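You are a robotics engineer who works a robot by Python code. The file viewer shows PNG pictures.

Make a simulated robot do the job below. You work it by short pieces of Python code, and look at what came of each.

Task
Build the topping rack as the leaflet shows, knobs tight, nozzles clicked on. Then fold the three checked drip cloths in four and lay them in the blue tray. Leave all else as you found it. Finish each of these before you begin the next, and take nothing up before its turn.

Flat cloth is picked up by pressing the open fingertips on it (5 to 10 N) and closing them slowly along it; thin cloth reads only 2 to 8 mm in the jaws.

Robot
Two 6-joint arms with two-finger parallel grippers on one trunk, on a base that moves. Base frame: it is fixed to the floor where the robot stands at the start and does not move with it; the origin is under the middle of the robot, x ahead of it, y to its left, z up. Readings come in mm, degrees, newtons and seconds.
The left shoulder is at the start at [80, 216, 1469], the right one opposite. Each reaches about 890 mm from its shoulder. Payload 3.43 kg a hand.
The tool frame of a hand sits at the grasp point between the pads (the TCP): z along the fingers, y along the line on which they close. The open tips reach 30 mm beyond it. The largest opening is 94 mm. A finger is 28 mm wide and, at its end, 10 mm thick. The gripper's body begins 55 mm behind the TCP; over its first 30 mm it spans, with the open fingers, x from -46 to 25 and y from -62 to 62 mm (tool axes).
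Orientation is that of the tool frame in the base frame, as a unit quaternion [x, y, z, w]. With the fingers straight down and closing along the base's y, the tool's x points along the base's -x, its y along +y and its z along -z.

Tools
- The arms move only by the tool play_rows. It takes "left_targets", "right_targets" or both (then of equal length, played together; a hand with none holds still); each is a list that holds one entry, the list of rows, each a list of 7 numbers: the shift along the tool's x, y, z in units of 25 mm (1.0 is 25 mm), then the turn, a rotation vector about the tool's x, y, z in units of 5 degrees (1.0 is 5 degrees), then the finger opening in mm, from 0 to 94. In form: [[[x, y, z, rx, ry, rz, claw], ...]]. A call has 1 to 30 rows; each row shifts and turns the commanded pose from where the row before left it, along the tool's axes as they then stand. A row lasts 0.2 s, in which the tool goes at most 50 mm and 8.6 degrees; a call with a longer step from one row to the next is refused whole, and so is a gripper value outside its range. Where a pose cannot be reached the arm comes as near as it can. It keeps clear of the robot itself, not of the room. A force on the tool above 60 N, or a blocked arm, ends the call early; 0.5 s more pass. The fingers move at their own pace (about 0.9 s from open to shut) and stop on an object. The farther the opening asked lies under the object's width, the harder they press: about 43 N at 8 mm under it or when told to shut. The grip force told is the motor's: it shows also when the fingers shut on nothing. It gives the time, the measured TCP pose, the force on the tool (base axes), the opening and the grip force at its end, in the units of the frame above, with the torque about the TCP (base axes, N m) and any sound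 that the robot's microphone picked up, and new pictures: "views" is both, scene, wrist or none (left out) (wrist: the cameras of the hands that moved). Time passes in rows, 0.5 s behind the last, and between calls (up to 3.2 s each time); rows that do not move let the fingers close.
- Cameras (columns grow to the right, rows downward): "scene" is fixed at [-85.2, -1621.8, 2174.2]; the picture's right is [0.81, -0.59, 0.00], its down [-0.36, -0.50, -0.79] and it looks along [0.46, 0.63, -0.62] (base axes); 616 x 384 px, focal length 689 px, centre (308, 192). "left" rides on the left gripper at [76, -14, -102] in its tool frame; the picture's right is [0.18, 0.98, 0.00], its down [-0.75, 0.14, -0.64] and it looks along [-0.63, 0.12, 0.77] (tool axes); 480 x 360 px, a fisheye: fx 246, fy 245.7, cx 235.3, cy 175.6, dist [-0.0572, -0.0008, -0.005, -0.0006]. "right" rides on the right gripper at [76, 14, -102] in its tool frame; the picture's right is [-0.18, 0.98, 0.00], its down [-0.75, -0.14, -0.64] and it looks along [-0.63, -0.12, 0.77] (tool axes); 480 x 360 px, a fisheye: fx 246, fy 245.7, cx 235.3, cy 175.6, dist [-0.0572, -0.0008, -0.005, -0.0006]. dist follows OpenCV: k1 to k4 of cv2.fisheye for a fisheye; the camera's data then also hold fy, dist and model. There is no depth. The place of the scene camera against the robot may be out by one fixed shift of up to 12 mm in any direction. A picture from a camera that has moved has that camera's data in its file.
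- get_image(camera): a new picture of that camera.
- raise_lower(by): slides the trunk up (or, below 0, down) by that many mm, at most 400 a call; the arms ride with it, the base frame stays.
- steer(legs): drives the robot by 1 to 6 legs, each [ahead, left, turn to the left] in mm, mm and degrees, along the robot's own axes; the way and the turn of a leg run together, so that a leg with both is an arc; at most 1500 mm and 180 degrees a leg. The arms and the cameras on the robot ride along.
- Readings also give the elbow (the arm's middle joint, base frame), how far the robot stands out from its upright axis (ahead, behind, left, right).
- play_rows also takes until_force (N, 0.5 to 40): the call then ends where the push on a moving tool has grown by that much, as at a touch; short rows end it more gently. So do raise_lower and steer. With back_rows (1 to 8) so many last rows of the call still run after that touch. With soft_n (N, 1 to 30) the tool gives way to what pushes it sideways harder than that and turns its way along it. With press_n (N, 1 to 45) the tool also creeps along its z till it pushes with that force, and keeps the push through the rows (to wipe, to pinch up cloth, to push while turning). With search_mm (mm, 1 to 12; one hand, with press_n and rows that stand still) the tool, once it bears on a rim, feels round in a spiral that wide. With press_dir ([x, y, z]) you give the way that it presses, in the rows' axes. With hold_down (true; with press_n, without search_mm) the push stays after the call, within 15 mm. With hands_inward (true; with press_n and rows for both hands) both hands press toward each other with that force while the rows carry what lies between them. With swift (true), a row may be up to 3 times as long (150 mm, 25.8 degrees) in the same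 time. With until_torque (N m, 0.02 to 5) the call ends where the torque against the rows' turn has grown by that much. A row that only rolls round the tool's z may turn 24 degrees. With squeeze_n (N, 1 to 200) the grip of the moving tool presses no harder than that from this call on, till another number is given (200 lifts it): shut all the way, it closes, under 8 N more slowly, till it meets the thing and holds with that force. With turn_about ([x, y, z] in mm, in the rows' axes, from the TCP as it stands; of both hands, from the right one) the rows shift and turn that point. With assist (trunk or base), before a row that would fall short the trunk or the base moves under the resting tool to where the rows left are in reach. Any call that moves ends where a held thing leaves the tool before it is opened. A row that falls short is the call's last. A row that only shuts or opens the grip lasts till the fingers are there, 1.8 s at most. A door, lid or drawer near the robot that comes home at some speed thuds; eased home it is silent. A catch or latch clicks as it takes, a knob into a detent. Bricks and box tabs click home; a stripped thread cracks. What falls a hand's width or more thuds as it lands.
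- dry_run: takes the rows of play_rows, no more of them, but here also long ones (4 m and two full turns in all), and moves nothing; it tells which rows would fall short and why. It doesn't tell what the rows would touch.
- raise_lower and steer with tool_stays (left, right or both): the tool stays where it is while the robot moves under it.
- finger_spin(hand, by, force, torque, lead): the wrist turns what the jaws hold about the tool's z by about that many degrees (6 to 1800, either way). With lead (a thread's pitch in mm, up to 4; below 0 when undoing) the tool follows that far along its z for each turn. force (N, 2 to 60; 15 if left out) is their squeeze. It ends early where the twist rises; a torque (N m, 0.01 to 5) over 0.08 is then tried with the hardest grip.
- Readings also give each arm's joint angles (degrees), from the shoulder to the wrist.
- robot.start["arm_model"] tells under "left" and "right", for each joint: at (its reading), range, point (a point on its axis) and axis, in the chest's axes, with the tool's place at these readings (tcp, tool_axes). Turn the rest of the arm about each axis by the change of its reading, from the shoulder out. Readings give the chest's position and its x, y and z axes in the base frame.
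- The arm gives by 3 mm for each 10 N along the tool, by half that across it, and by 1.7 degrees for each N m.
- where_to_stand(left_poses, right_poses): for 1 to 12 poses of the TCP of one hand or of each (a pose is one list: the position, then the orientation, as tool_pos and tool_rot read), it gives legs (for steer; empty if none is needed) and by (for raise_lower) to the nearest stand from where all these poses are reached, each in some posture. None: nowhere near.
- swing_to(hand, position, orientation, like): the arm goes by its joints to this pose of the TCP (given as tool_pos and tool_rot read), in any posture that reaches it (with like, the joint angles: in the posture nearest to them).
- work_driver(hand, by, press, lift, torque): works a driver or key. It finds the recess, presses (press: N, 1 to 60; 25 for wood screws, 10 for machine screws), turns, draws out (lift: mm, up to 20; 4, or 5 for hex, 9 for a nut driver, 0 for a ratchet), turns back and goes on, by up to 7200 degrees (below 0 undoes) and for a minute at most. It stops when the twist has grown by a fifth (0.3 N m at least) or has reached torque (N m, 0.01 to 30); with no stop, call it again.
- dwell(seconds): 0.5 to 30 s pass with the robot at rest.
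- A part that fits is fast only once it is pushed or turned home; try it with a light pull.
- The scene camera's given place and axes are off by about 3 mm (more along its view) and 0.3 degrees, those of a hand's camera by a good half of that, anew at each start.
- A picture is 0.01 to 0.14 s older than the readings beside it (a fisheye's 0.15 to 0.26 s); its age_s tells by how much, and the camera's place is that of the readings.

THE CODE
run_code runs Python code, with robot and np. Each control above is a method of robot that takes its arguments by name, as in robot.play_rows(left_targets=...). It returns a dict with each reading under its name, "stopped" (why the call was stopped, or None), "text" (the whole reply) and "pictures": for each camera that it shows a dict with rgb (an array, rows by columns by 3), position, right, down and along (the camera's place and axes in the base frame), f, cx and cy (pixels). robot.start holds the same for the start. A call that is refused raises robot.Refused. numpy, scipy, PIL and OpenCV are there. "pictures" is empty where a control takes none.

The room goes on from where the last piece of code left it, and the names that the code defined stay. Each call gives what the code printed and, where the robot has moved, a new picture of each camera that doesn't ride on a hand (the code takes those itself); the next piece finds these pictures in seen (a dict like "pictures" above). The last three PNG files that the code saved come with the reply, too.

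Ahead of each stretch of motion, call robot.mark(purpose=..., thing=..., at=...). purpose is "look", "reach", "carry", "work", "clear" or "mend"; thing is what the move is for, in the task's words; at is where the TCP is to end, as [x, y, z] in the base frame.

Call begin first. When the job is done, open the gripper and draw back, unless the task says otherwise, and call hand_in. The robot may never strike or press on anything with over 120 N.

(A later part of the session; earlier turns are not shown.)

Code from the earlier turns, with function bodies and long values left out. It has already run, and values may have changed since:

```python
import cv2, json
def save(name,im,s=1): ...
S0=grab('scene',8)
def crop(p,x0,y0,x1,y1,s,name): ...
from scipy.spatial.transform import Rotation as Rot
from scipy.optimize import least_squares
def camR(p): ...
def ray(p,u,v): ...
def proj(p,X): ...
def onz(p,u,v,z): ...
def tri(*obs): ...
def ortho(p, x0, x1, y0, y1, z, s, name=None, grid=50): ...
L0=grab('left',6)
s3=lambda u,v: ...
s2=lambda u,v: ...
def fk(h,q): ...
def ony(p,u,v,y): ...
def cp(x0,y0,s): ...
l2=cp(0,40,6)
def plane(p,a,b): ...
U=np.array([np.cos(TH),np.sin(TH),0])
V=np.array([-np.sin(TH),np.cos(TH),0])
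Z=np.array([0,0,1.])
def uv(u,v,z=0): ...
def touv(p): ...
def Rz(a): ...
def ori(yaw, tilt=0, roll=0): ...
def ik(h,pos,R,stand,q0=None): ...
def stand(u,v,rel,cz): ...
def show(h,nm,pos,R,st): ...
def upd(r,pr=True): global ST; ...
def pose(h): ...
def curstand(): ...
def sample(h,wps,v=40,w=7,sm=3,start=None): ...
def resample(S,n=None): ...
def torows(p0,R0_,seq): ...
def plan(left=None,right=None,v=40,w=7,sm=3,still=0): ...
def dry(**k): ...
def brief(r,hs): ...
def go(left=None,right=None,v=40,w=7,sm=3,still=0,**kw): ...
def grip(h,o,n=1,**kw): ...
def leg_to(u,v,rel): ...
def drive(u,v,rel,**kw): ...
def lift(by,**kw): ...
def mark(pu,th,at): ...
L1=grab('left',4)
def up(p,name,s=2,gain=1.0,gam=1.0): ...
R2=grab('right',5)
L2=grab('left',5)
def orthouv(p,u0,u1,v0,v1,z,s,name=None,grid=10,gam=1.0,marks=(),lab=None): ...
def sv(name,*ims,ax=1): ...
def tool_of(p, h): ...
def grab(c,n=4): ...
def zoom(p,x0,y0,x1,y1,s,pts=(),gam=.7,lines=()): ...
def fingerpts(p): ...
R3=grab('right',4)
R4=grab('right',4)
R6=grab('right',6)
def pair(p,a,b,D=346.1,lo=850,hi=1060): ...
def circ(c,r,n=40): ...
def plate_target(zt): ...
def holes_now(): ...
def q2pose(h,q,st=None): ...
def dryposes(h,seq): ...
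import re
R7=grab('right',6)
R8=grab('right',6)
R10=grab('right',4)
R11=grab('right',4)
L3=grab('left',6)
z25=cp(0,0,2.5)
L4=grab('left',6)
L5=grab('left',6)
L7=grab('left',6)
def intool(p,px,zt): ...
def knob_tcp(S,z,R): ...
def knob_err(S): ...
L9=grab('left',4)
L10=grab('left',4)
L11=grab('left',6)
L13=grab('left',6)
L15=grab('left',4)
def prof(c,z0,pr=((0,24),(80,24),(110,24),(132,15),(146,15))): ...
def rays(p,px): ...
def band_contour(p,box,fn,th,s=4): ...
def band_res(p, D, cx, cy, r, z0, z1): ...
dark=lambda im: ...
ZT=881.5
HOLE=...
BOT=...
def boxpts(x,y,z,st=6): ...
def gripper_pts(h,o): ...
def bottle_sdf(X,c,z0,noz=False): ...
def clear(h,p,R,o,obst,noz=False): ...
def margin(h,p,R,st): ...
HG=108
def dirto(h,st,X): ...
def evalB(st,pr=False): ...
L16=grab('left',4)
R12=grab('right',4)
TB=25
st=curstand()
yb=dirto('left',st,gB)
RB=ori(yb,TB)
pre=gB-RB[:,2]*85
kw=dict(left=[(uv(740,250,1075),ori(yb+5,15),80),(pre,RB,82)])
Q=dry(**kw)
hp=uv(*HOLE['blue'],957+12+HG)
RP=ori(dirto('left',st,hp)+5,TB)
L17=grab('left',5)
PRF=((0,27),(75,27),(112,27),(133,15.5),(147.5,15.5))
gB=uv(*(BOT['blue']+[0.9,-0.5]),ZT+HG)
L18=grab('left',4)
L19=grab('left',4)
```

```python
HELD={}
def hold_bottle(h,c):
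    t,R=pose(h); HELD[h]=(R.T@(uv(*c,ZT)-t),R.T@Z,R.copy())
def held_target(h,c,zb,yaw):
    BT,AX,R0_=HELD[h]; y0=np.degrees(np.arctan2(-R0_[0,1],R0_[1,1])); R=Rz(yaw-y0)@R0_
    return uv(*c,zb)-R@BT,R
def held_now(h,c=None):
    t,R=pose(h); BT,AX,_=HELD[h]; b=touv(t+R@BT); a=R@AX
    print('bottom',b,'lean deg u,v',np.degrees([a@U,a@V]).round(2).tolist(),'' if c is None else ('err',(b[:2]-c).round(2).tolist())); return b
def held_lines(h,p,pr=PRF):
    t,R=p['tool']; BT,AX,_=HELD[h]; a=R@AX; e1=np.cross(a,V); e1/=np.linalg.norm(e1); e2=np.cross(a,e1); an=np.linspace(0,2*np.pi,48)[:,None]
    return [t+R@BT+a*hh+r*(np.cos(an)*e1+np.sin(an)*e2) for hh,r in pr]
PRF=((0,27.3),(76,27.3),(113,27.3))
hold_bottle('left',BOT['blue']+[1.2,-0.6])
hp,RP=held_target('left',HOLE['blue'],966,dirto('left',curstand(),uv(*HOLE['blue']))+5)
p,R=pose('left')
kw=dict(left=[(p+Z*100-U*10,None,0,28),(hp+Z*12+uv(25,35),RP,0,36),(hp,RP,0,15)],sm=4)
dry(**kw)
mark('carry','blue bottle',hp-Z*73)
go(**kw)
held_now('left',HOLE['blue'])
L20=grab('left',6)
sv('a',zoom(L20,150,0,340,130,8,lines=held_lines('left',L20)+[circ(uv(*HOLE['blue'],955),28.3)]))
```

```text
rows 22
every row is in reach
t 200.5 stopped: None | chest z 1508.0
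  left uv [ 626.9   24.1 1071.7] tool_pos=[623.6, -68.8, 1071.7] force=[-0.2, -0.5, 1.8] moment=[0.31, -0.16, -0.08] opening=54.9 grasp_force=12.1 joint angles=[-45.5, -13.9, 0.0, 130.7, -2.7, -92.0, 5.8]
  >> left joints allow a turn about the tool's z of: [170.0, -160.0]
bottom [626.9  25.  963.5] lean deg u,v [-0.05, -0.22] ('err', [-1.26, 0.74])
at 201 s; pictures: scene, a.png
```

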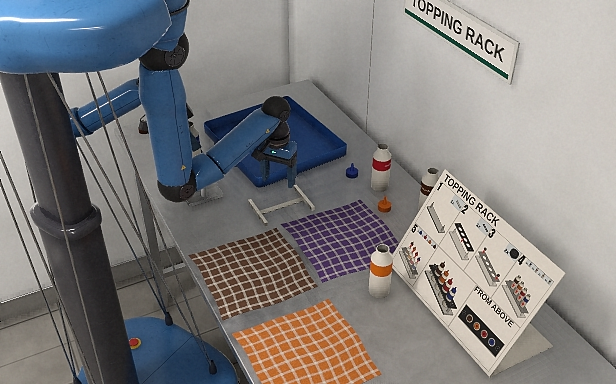

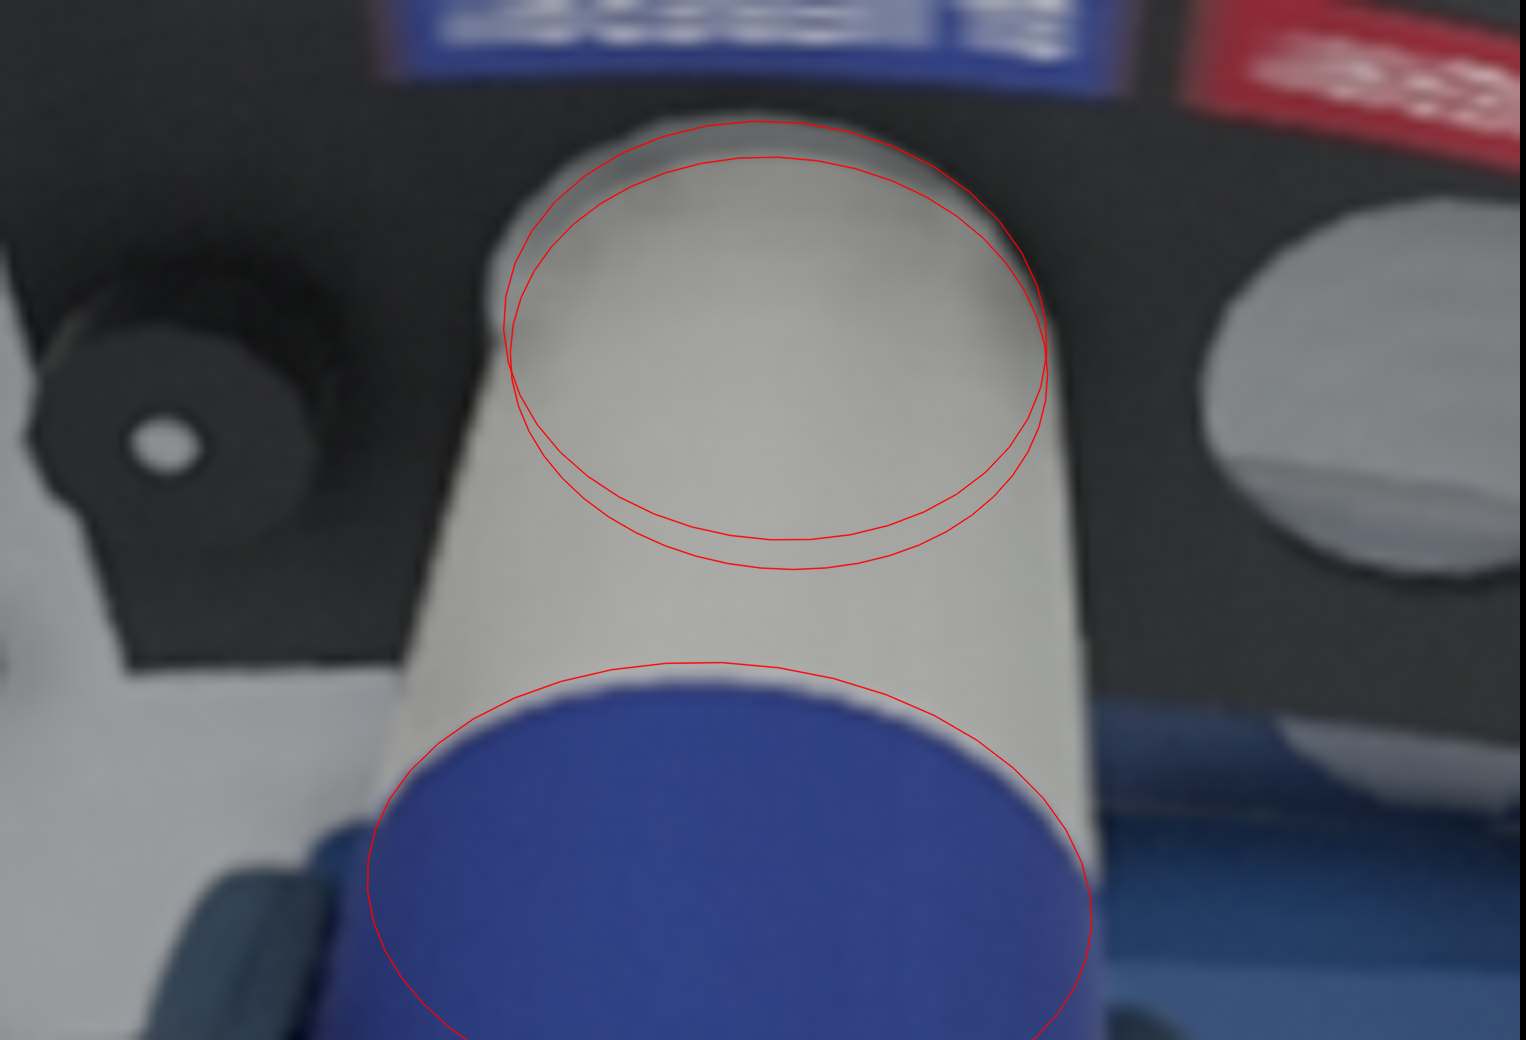

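```python
p,R=pose('left'); pn=p+U*0.5-V*2.0
go(left=[(pn-Z*3,None,0,2),(pn-Z*14,None,0,3),(pn-Z*74,None,0,5)],sm=1,until_force=6)
held_now('left',HOLE['blue'])
L21=grab('left',4)
sv('a',zoom(L21,100,0,390,180,5,lines=held_lines('left',L21)))
```

```text
t 202.4 stopped: stopped in row 7 (left hand): the force on the tool changed by as much as was asked; the commanded pose now lies on the row's line, as far along as the tool got | chest z 1507.9
  left uv [ 627.7   22.5 1061.4] tool_pos=[624.1, -70.5, 1061.4] force=[-1.9, 1.0, 2.7] moment=[0.04, -0.19, -0.06] opening=54.8 grasp_force=12.2 joint angles=[-45.8, -14.3, 0.0, 129.1, -2.8, -90.1, 6.1]
  >> left joints allow a turn about the tool's z of: [170.0, -160.0] | stopped in row 7 (left hand): the force on the tool changed by as much as was asked; the commanded pose now lies on the row's line, as far along as the tool got
bottom [627.5  23.5 953.2] lean deg u,v [0.06, -0.25] ('err', [-0.72, -0.82])
at 202 s; pictures: scene, a.png
```

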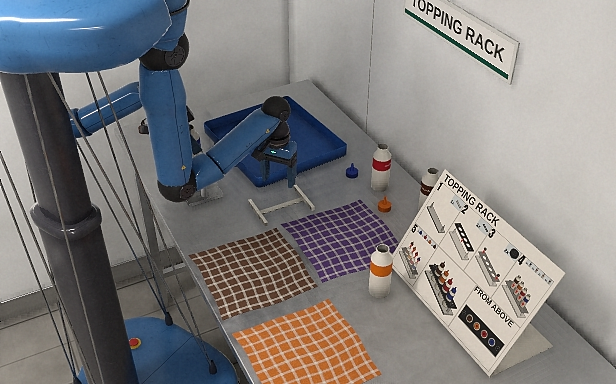

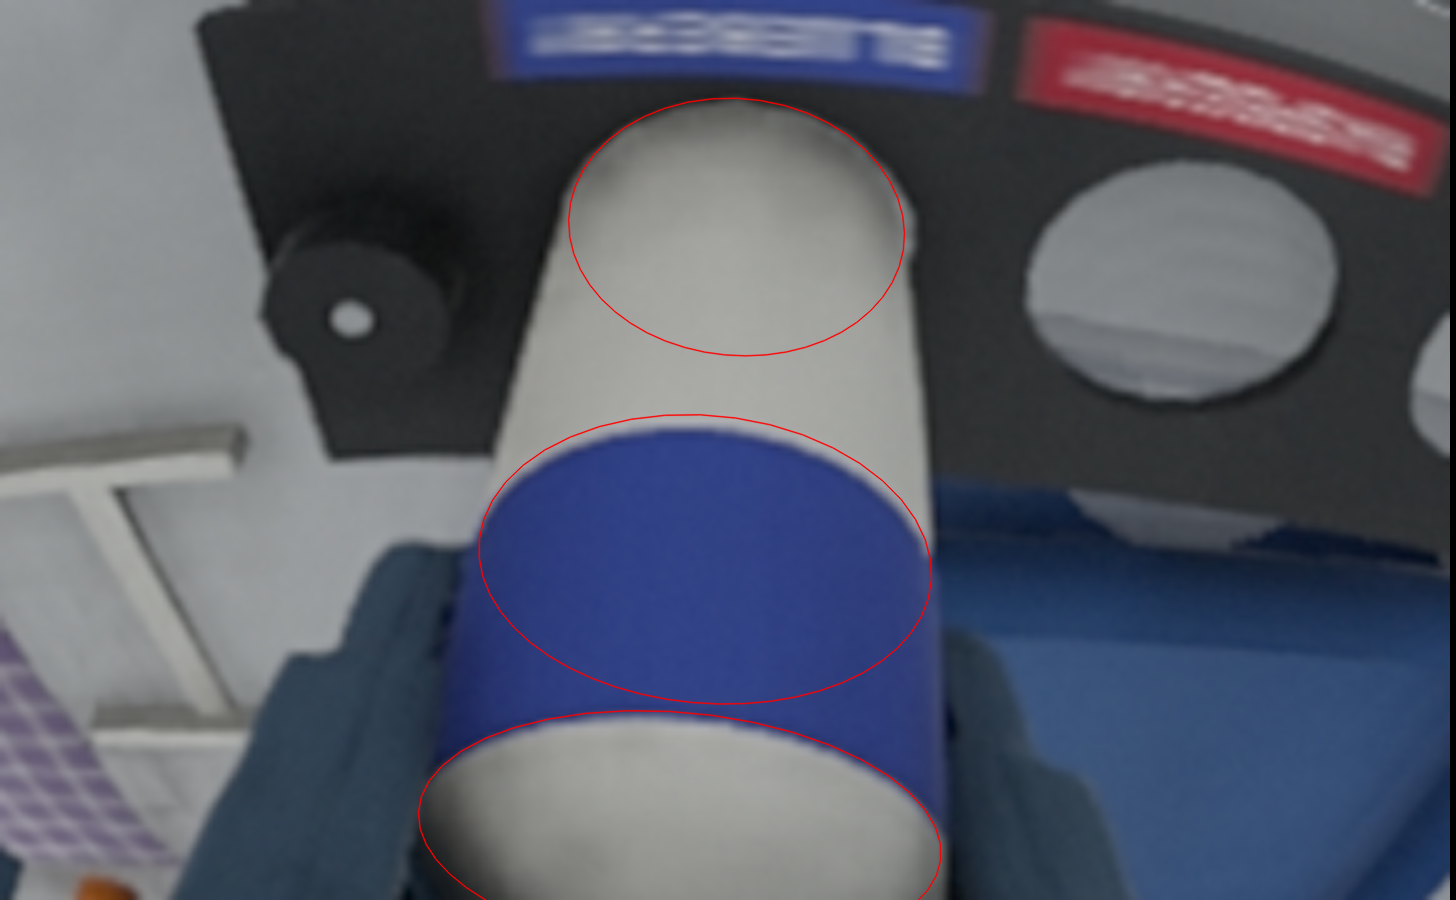

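```python
b=held_now('left')
sv('a',orthouv(L21,570,690,-65,140,953.5,8,gam=.6,marks=[(*b[:2],27.3),(*HOLE['red'],28.3),(*HOLE['blue'],28.3)]))
```

```text
bottom [627.5  23.5 953.2] lean deg u,v [0.06, -0.25]
at 202 s; pictures: a.png
```

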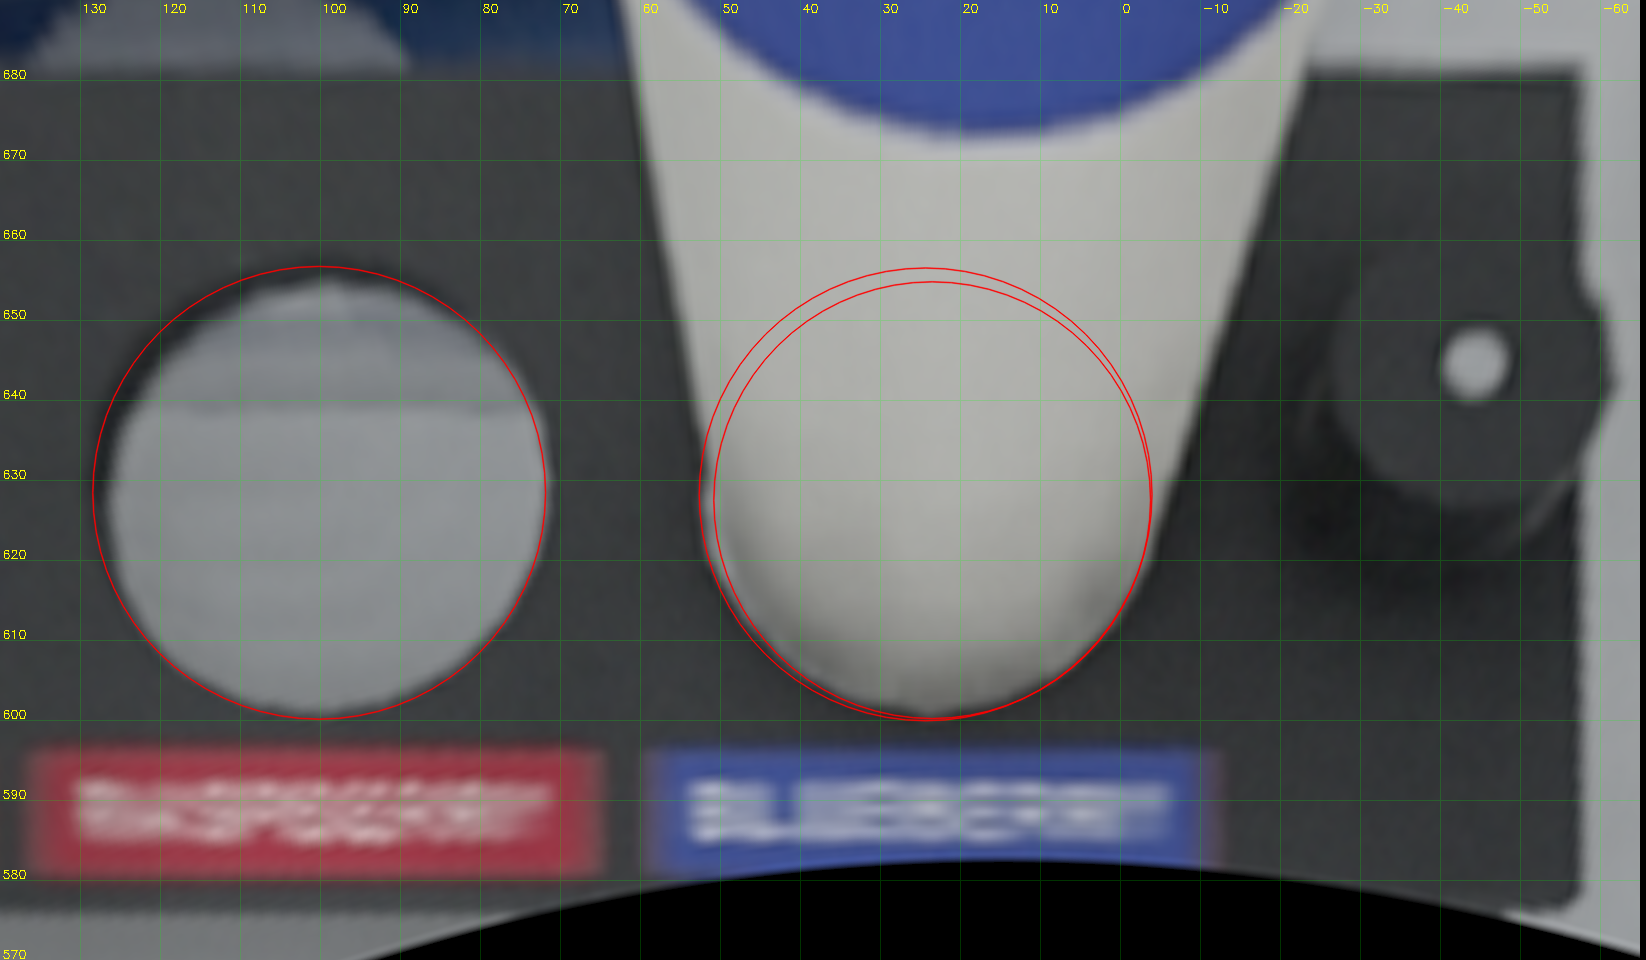

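```python
p,R=pose('left'); pn=p+U*1.4+V*0.7
go(left=[(pn,None,0,2),(pn-Z*6,None,0,2.5),(pn-Z*64,None,0,5)],sm=1,until_force=6)
held_now('left',HOLE['blue'])
L22=grab('left',4)
sv('a',zoom(L22,100,0,390,220,4,lines=held_lines('left',L22)))
```

```text
t 206.1 stopped: stopped in row 15 (left hand): the force on the tool changed by as much as was asked; the commanded pose now lies on the row's line, as far along as the tool got | chest z 1507.9
  left uv [ 629.    23.4 1003.6] tool_pos=[625.6, -69.8, 1003.6] force=[-0.6, -0.3, 0.8] moment=[0.13, -0.25, -0.12] opening=54.6 grasp_force=11.8 joint angles=[-45.5, -16.3, 0.0, 120.1, -2.7, -79.1, 6.3]
  >> left joints allow a turn about the tool's z of: [170.0, -160.0] | stopped in row 15 (left hand): the force on the tool changed by as much as was asked; the commanded pose now lies on the row's line, as far along as the tool got
bottom [628.9  24.4 895.4] lean deg u,v [0.06, -0.25] ('err', [0.66, 0.09])
at 206 s; pictures: scene, a.png
```

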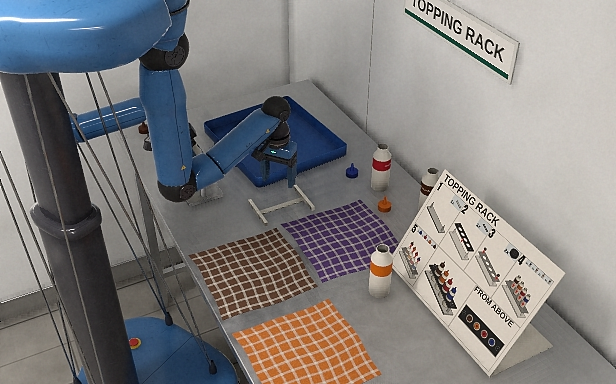

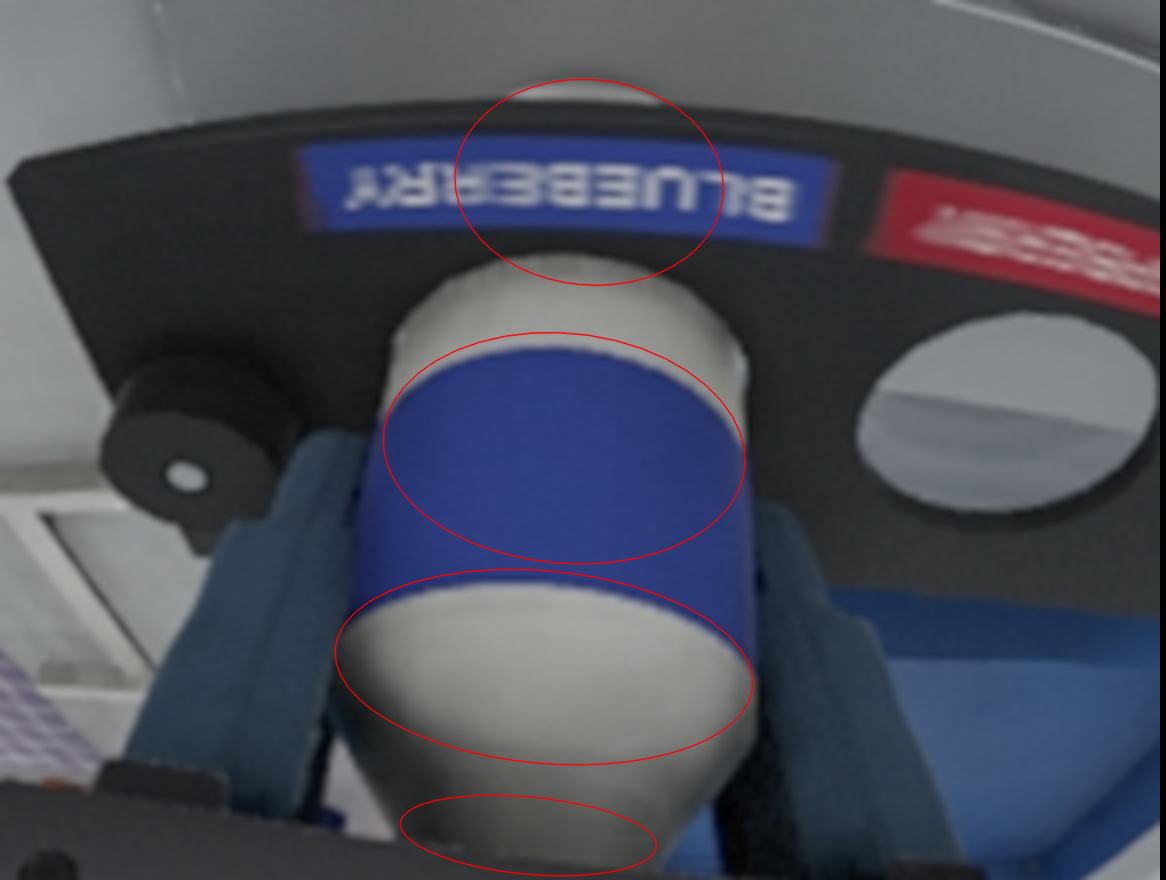

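```python
for nm,ob in (('brown',[(R12,*z25(108,697)),(L1,*z25(67,605)),(S0,*s3(1297,513))]),('red',[(L1,*z25(147,583)),(S0,*s3(1147,440)),(L0,*l2(82,1355))])):
    X,e=tri(*ob); print(nm,touv(X),e)
st=curstand(); TBR=38
gR=uv(*BOT['brown'],ZT+HG); yr=dirto('right',st,gR); RR=ori(yr,TBR); preR=gR-RR[:,2]*90+Z*10
p,R=pose('left'); park=uv(540,435,1035)
kw=dict(left=[(p+Z*85-U*12,None,66,22),(uv(590,200,1085),ori(15,22),70),(park,ori(45,12),60)],right=[(uv(930,-330,1060),ori(yr,20),80),(preR,RR,82)])
Q=dry(**kw)
RACK=[(HOLE['blue'],894.5)]
print([round(clear('left',p,R,o,RACK)) for p,R,o in Q['left']])
print([round(clear('right',p,R,o,[(BOT[k],ZT) for k in('red','brown','orange')])) for p,R,o in Q['right']])
```

```text
brown [1182. -395. 1032.] [[0.4, -1.0], [-0.2, 0.7], [-2.1, -1.9]]
red [1123.1 -229.4 1029.1] [[1.4, -0.0], [-1.7, -0.8], [-0.6, -0.1]]
rows 18
every row is in reach
[0, 0, 1, 6, 14, 13, 16, 40, 69, 99, 132, 164, 198, 230, 261, 286, 304, 312]
[243, 238, 233, 230, 225, 218, 206, 188, 172, 156, 137, 116, 98, 86, 82, 59, 45, 42]
at 206 s; pictures: scene
```

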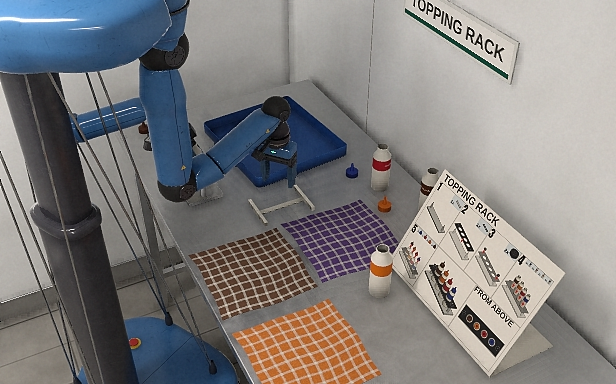

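```python
BOT['brown']=np.array([1182.,-396]); BOT['red']=np.array([1124.,-230])
gR=uv(*BOT['brown'],ZT+HG); yr=dirto('right',st,gR); RR=ori(yr,TBR); preR=gR-RR[:,2]*90+Z*10
mark('clear','blue bottle',park)
grip('left',64)
p,R=pose('left')
kw=dict(left=[(p+Z*95-U*12,None,70,24),(uv(590,200,1090),ori(15,22),70),(park,ori(45,12),60)],right=[(uv(930,-330,1060),ori(yr,20),80),(preR,RR,82)])
Q=dry(**kw)
print([round(clear('left',p,R,o,RACK)) for p,R,o in Q['left']])
mark('reach','brown bottle',gR)
go(**kw)
R13=grab('right',5); L23=grab('left',5)
PR5=((0,27.3),(77,27.3),(113,27.3),(134,15.5),(148,15.5))
sv('a',zoom(R13,120,0,360,220,4.5,lines=prof(BOT['brown'],ZT,PR5)))
sv('b',zoom(L23,0,0,480,300,2.5))
```

```text
t 206.6 stopped: None | chest z 1508.0
  left uv [ 629.2   23.5 1003.4] tool_pos=[625.8, -69.8, 1003.4] force=[-0.8, -0.5, 0.8] moment=[0.1, -0.34, -0.11] opening=63.6 grasp_force=0.0 joint angles=[-45.5, -16.2, 0.0, 120.0, -2.7, -79.0, 6.3]
  >> left joints allow a turn about the tool's z of: [170.0, -160.0]
rows 18
every row is in reach
[4, 5, 7, 16, 22, 22, 22, 41, 71, 100, 133, 165, 198, 230, 261, 286, 304, 312]
t 211.0 stopped: None | chest z 1508.0
  left uv [ 538.   434.2 1036. ] tool_pos=[596.3, 349.9, 1036.0] force=[-2.4, 0.8, -0.7] moment=[0.07, -0.62, -0.11] opening=59.6 grasp_force=0.1 joint angles=[25.7, 1.3, 0.0, 111.7, -0.1, -101.1, 0.2]
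  right uv [1127.6 -384.9 1069.8] tool_pos=[1058.3, -547.3, 1069.8] force=[0.0, 2.2, -1.5] moment=[-0.46, -0.1, -0.07] opening=80.4 grasp_force=0.0 joint angles=[38.8, 25.5, 0.0, 77.5, -0.4, -65.4, 0.3]
  >> left joints allow a turn about the tool's z of: [170.0, -170.0] | right joints allow a turn about the tool's z of: [170.0, -170.0]
at 211 s; pictures: scene, a.png, b.png
```

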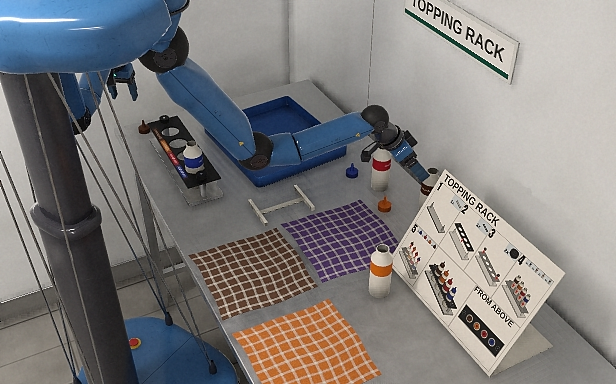

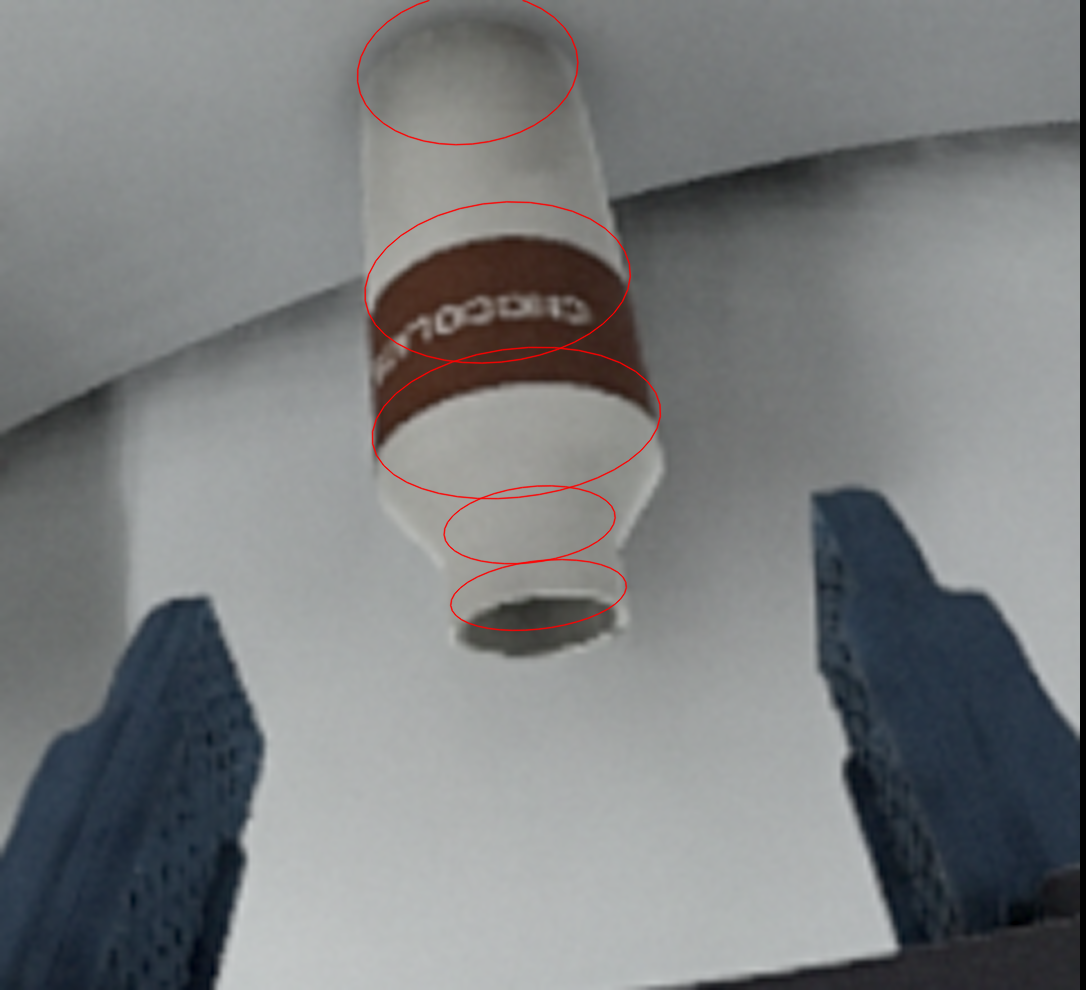

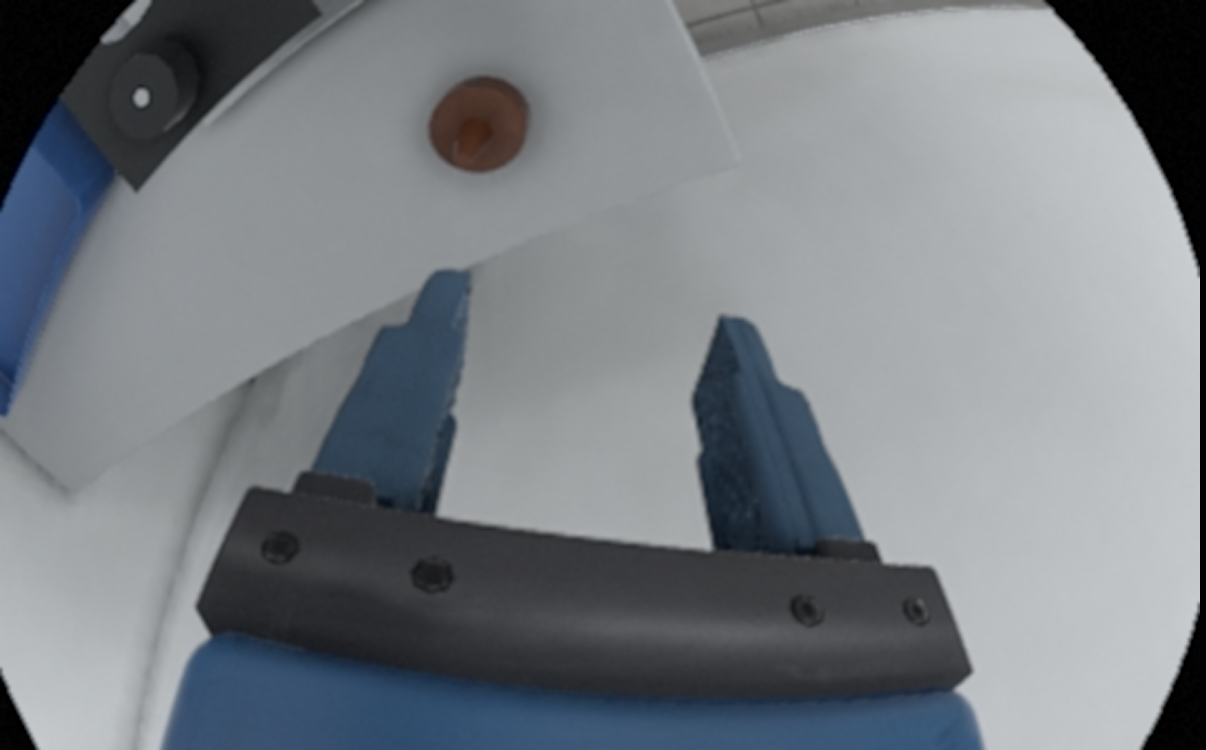

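```python
def fit_band(ps,c,dz=0,free_dz=True,show_=True):
    obs=[]
    for p in ps:
        L=np.concatenate([circ(uv(*c,ZT+dz+h),33) for h in (62,128)]); q=proj(p,L)
        x0,y0=np.maximum(q.min(0).astype(int),0); x1,y1=q.max(0).astype(int)+1
        ref=proj(p,uv(*c,ZT+dz+60)+27*(lambda d:d/np.linalg.norm(d))((np.asarray(p['position'])-uv(*c))*[1,1,0]))
        sub=p['flo'][y0:y1,x0:x1]; mn=sub.min(2); sat=(sub.max(2)-mn)/(sub.max(2)+1)
        bandv=np.median(mn[sat>.45]); wh=p['flo'][int(ref[1]),int(ref[0])].min(); th=(bandv+wh)/2
        def fn(im):
            m=im.min(2); s_=(im.max(2)-m)/(im.max(2)+1); return ((m<th)&(s_>.2)).astype(float)
        qq=band_contour(p,(x0,y0,x1,y1),fn,.5); obs.append((p,rays(p,qq),qq))
    c0=uv(*c)
    f=lambda x:np.r_[np.concatenate([band_res(p,D,x[0],x[1],27.3,ZT+77+x[2],ZT+113+x[2]) for p,D,q in obs]),(x[2]-dz)*(0.5 if free_dz else 30)]
    s=least_squares(f,[c0[0],c0[1],dz],loss='soft_l1',f_scale=.5)
    cn=touv(s.x[:2])[:2]; print('fit',cn,'dz %.1f'%s.x[2],'med res %.2f'%np.median(np.abs(s.fun)))
    if show_:
        ims=[]
        for p,D,qq in obs:
            L=prof(cn,ZT+s.x[2],PR5); q=proj(p,np.concatenate(L)); x0,y0=np.maximum(q.min(0).astype(int)-15,0); x1,y1=np.minimum(q.max(0).astype(int)+15,[480,360]); sc=min(5,800/(y1-y0))
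            im=zoom(p,x0,y0,x1,y1,sc,lines=L)
            for a,b in qq: cv2.circle(im,(int((a-x0+.5)*sc),int((b-y0+.5)*sc)),1,(0,255,0),-1)
            ims.append(im)
        sv('fit',*ims)
    return cn,s.x[2]
cn,dz=fit_band([R13],BOT['brown']+[4,0],3)
cn,dz=fit_band([R13,R12],cn,3)
```

```text
fit [1191.2 -399.1] dz 0.7 med res 0.10
fit [1188.  -398.2] dz 3.8 med res 0.49
at 211 s; pictures: fit.png
```

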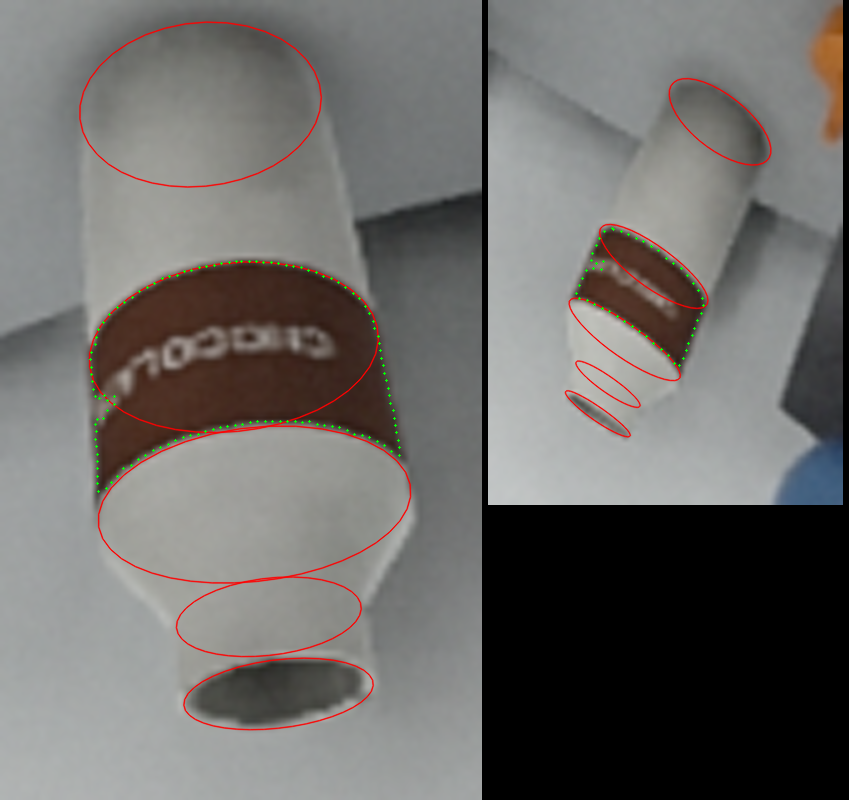

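```python
def camtool(h):
    ps=[p for p in ([R2,R3,R4,R6,R7,R8,R10,R11,R12,R13] if h=='right' else [L2,L3,L4,L5,L7,L9,L10,L11,L13,L15,L16,L17]) ]
    pos=np.mean([p['tool'][1].T@(np.asarray(p['position'])-p['tool'][0]) for p in ps],0)
    Rm=Rot.from_matrix([p['tool'][1].T@camR(p).T for p in ps]).mean().as_matrix()
    return pos,Rm
CT={h:camtool(h) for h in('left','right')}; print(CT['left'][0].round(2).tolist(),CT['right'][0].round(2).tolist())
def mkcam(h,d=np.zeros(6)):
    pos,Rm=CT[h]; Rm=Rot.from_rotvec(np.radians(d[3:])).as_matrix()@Rm
    c=dict(L2); c.update(position=pos+d[:3],right=Rm[:,0],down=Rm[:,1],along=Rm[:,2]); return c
def blob(p,q,r=8):
    x,y=int(round(q[0])),int(round(q[1])); g=p['flo'].mean(2)[y-r-3:y+r+4,x-r-3:x+r+4]
    yy,xx=np.mgrid[-r-3:r+4,-r-3:r+4]; bg=np.median(g[np.hypot(xx,yy)>r+1]); w=np.clip(bg-g-.15*bg,0,.15*bg)*(np.hypot(xx,yy)<r+2)
    return np.array([x+(w*xx).sum()/w.sum(),y+(w*yy).sum()/w.sum()])
sl=[blob(L16,z25(*q)) for q in((279,547),(432,574),(806,608),(916,610))]; sr=[blob(R12,z25(*q)) for q in((255,631),(366,632),(752,599),(908,568))]
print(np.array(sl),np.array(sr))
kl=cp(120,80,6); kr=cp(120,90,6)
tl=[kl(408,172),kl(1012,277),kl(943,482)]; tr=[kr(378,232),kr(975,130),kr(441,440)]
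def res(x):
    cl,cr=mkcam('left',x[:6]),mkcam('right',x[6:12]); sx,sz,y1,y2,w,zt,g=x[12:]
    S_=np.array([[sx,y,sz] for y in(-y2,-y1,y1,y2)])
    Fl=np.array([[w,-30-g,zt],[w,30+g,zt],[-w,30+g,zt]]); Fr=np.array([[w,-29.5-g,zt],[w,29.5+g,zt],[-w,-29.5-g,zt]])
    return np.r_[(proj(cl,S_)-sl).ravel()/.7,(proj(cr,S_)-sr).ravel()/.7,(proj(cl,Fl)-tl).ravel()/.6,(proj(cr,Fr)-tr).ravel()/.6,x[:3]/1.7,x[3:6]/.17,x[6:9]/1.7,x[9:12]/.17,(w-13.7)/.4,(zt-29.7)/.4,g/.5]
s=least_squares(res,np.r_[np.zeros(12),15,-62,22,42,14,30,0]); print(s.x.round(2).tolist()); print(s.fun[:28].round(1).tolist())
```

```text
[76.34, -13.95, -102.01] [76.49, 14.54, -102.87]
[[111.8 218.5]
 [172.5 229.6]
 [322.  244.3]
 [364.7 247.3]] [[102.  252.3]
 [146.3 252.6]
 [300.7 239.2]
 [363.1 227.4]]
[0.55, -0.39, -0.7, 0.05, -0.07, -0.18, 0.01, -0.39, 3.08, -0.07, 0.13, -0.09, 24.58, -65.11, 21.21, 38.55, 13.48, 29.57, 0.89]
[-0.1, 0.3, -0.7, 0.7, -0.6, 0.8, 0.8, -2.5, -0.0, 0.4, 0.1, 0.5, -0.1, -0.1, -0.7, -0.4, 1.1, 0.7, 0.2, -0.0, -0.4, 0.0, -1.0, -0.5, 0.6, -0.1, 1.5, -0.4]
at 211 s; pictures: none, as the robot has not moved
```

```python
COFF={'left':np.array([0.4,-0.3,-0.7]),'right':np.array([0.0,-0.4,3.1])}
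def fix(p):
    if 'fixed' not in p and 'tool' in p: p['position']=np.asarray(p['position'])+p['tool'][1]@COFF[p['h']]; p['fixed']=True
    return p
for nm in list(globals()):
    if re.fullmatch(r'[LR]\d+',nm) and isinstance(globals()[nm],dict): fix(globals()[nm])
_g2=grab
def grab(c,n=4): return fix(_g2(c,n))
ZT=882.2; ZPL=955.0; ZB=894.5
cn,dz=fit_band([R13,R12],cn,0,show_=False); cn,dz=fit_band([R13],cn,0,False,False)
BOT['brown']=cn
gR=uv(*cn,ZT+HG); print(margin('right',gR,RR,curstand()))
kw=dict(right=[(gR-RR[:,2]*30,RR,72,25),(gR,RR,66,15)],sm=2); dry(**kw)
go(**kw)
R14=grab('right',4)
cn,dz=fit_band([R14],cn,0,False)
```

```text
fit [1191.1 -399.3] dz -0.7 med res 0.31
fit [1190.3 -399.2] dz -0.0 med res 0.34
(np.float64(6.326389042656415), array([ 39. ,  42.4,   0. ,  33.3,   0.2, -37.8,  -0.3]), array([ 717.8, -428.4, 1265.7]))
rows 6
every row is in reach
t 212.7 stopped: None | chest z 1508.0
  right uv [1190.6 -398.6  990.2] tool_pos=[1118.6, -570.2, 990.2] force=[-0.2, 3.6, -0.7] moment=[-0.49, -0.26, -0.17] opening=67.4 grasp_force=0.0 joint angles=[39.2, 42.0, 0.0, 34.1, 0.7, -37.8, -0.8]
  >> right joints allow a turn about the tool's z of: [170.0, -170.0]
fit [1189.2 -398.6] dz 0.0 med res 0.11
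at 213 s; pictures: scene, fit.png
```

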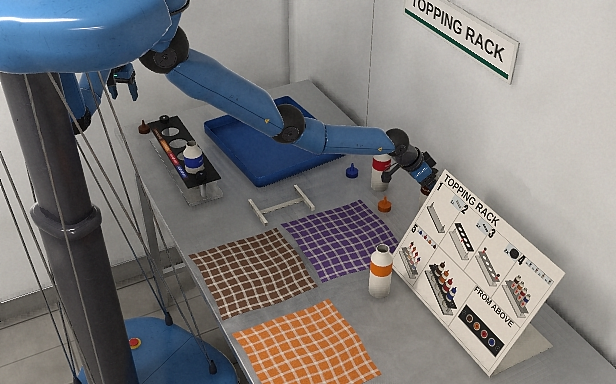

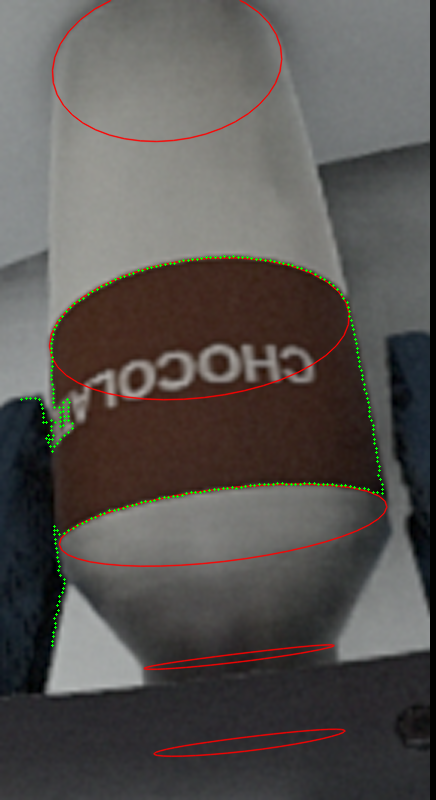

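```python
grip('right',0,squeeze_n=15)
R15=grab('right',4)
cn,dz=fit_band([R15],cn,0,False,False)
hold_bottle('right',cn)
TABLE={k:(BOT[k],ZT) for k in('red','orange')}; RACK={'blue':(HOLE['blue'],ZB)}
def check_carry(h,Q,held=True):
    obst=list(TABLE.values())+list(RACK.values()); out=[]
    for p,R,o in Q[h]:
        c=round(clear(h,p,R,max(o,55),obst)); q,e,el=ik(h,p,R,curstand())
        s_=f'{c}'
        if held:
            b=touv(p+R@HELD[h][0]); s_+=f'/{min(np.linalg.norm(b[:2]-cc_)-55 for cc_,z in obst):.0f}/z{b[2]:.0f}'
        out.append(s_)
    print(' '.join(out))
hp,RP=held_target('right',HOLE['brown'],965,78-8.5)
p,R=pose('right')
def rot_of(h,yaw): return held_target(h,[0,0],0,yaw-8.5)[1]
kw=dict(right=[(p+Z*70-U*25,None,0,25),(uv(960,-300,1080),rot_of('right',0),0),(uv(780,0,1088),rot_of('right',45),0),(hp+Z*12+uv(30,-40),RP,0),(hp,RP,0,15)],v=42,sm=4)
Q=dry(**kw); check_carry('right',Q)
print(dryposes('right',[(p,R) for p,R,o in Q['right'][::3]]+[(hp,RP),(hp-Z*72,RP)]))
```

```text
t 214.1 stopped: None | chest z 1508.0
  right uv [1191.1 -398.9  991. ] tool_pos=[1119.1, -570.6, 991.0] force=[0.0, 3.3, -0.4] moment=[-0.43, -0.23, -0.16] opening=56.4 grasp_force=12.5 joint angles=[39.1, 42.3, 0.0, 33.7, 0.6, -37.7, -0.8]
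  >> right joints allow a turn about the tool's z of: [170.0, -170.0]
fit [1190.7 -399.4] dz 0.2 med res 0.34
rows 30
every row is in reach
79/126/z887 81/125/z898 87/123/z916 90/116/z935 93/104/z949 85/90/z957 80/80/z960 79/82/z964 92/95/z967 114/110/z970 139/128/z972 159/146/z973 171/168/z974 191/194/z975 197/224/z976 167/192/z977 137/157/z977 111/125/z978 91/97/z979 80/76/z979 64/65/z978 54/68/z978 52/83/z978 52/105/z977 58/127/z976 66/144/z973 74/156/z970 80/164/z967 84/170/z966 85/172/z965
every row is in reach
at 214 s; pictures: scene
```

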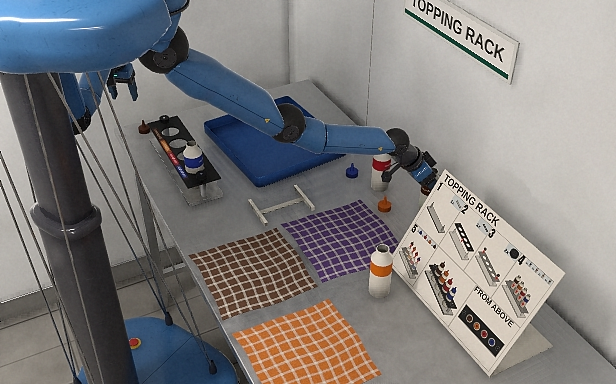

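```python
mark('carry','brown bottle',hp-Z*71)
go(**kw)
def hover_view(h,nm):
    b=held_now(h,HOLE[nm]); p=grab(h,6); c=HOLE[nm]
    t,R=p['tool']; L=held_lines(h,p,((0,27.3),(77,27.3),(113,27.3)))
    q=proj(p,L[0]); x0,y0=np.maximum(q.min(0).astype(int)-25,0); x1,y1=q.max(0).astype(int)+25
    sv('a',orthouv(p,c[0]-62,c[0]+62,c[1]-110,c[1]+100,ZPL,7,gam=.6,marks=[(*k,28.3) for k in HOLE.values()]))
    sv('b',zoom(p,x0,y0,x1,min(y1+70,230),7,lines=L+[circ(uv(*c,ZPL),28.3)]))
    return p
R16=hover_view('right','brown')
```

```text
t 220.4 stopped: None | chest z 1508.0
  right uv [ 628.2  253.4 1072.9] tool_pos=[658.8, 157.8, 1072.9] force=[-0.2, -0.5, -0.8] moment=[0.23, -0.13, 0.18] opening=56.4 grasp_force=12.4 joint angles=[-48.3, 9.4, 0.0, 101.4, 1.5, -72.6, -1.5]
  >> right joints allow a turn about the tool's z of: [170.0, -170.0]
bottom [628.1 252.7 964.1] lean deg u,v [0.32, 0.19] ('err', [-0.66, 0.95])
at 220 s; pictures: scene, a.png, b.png
```

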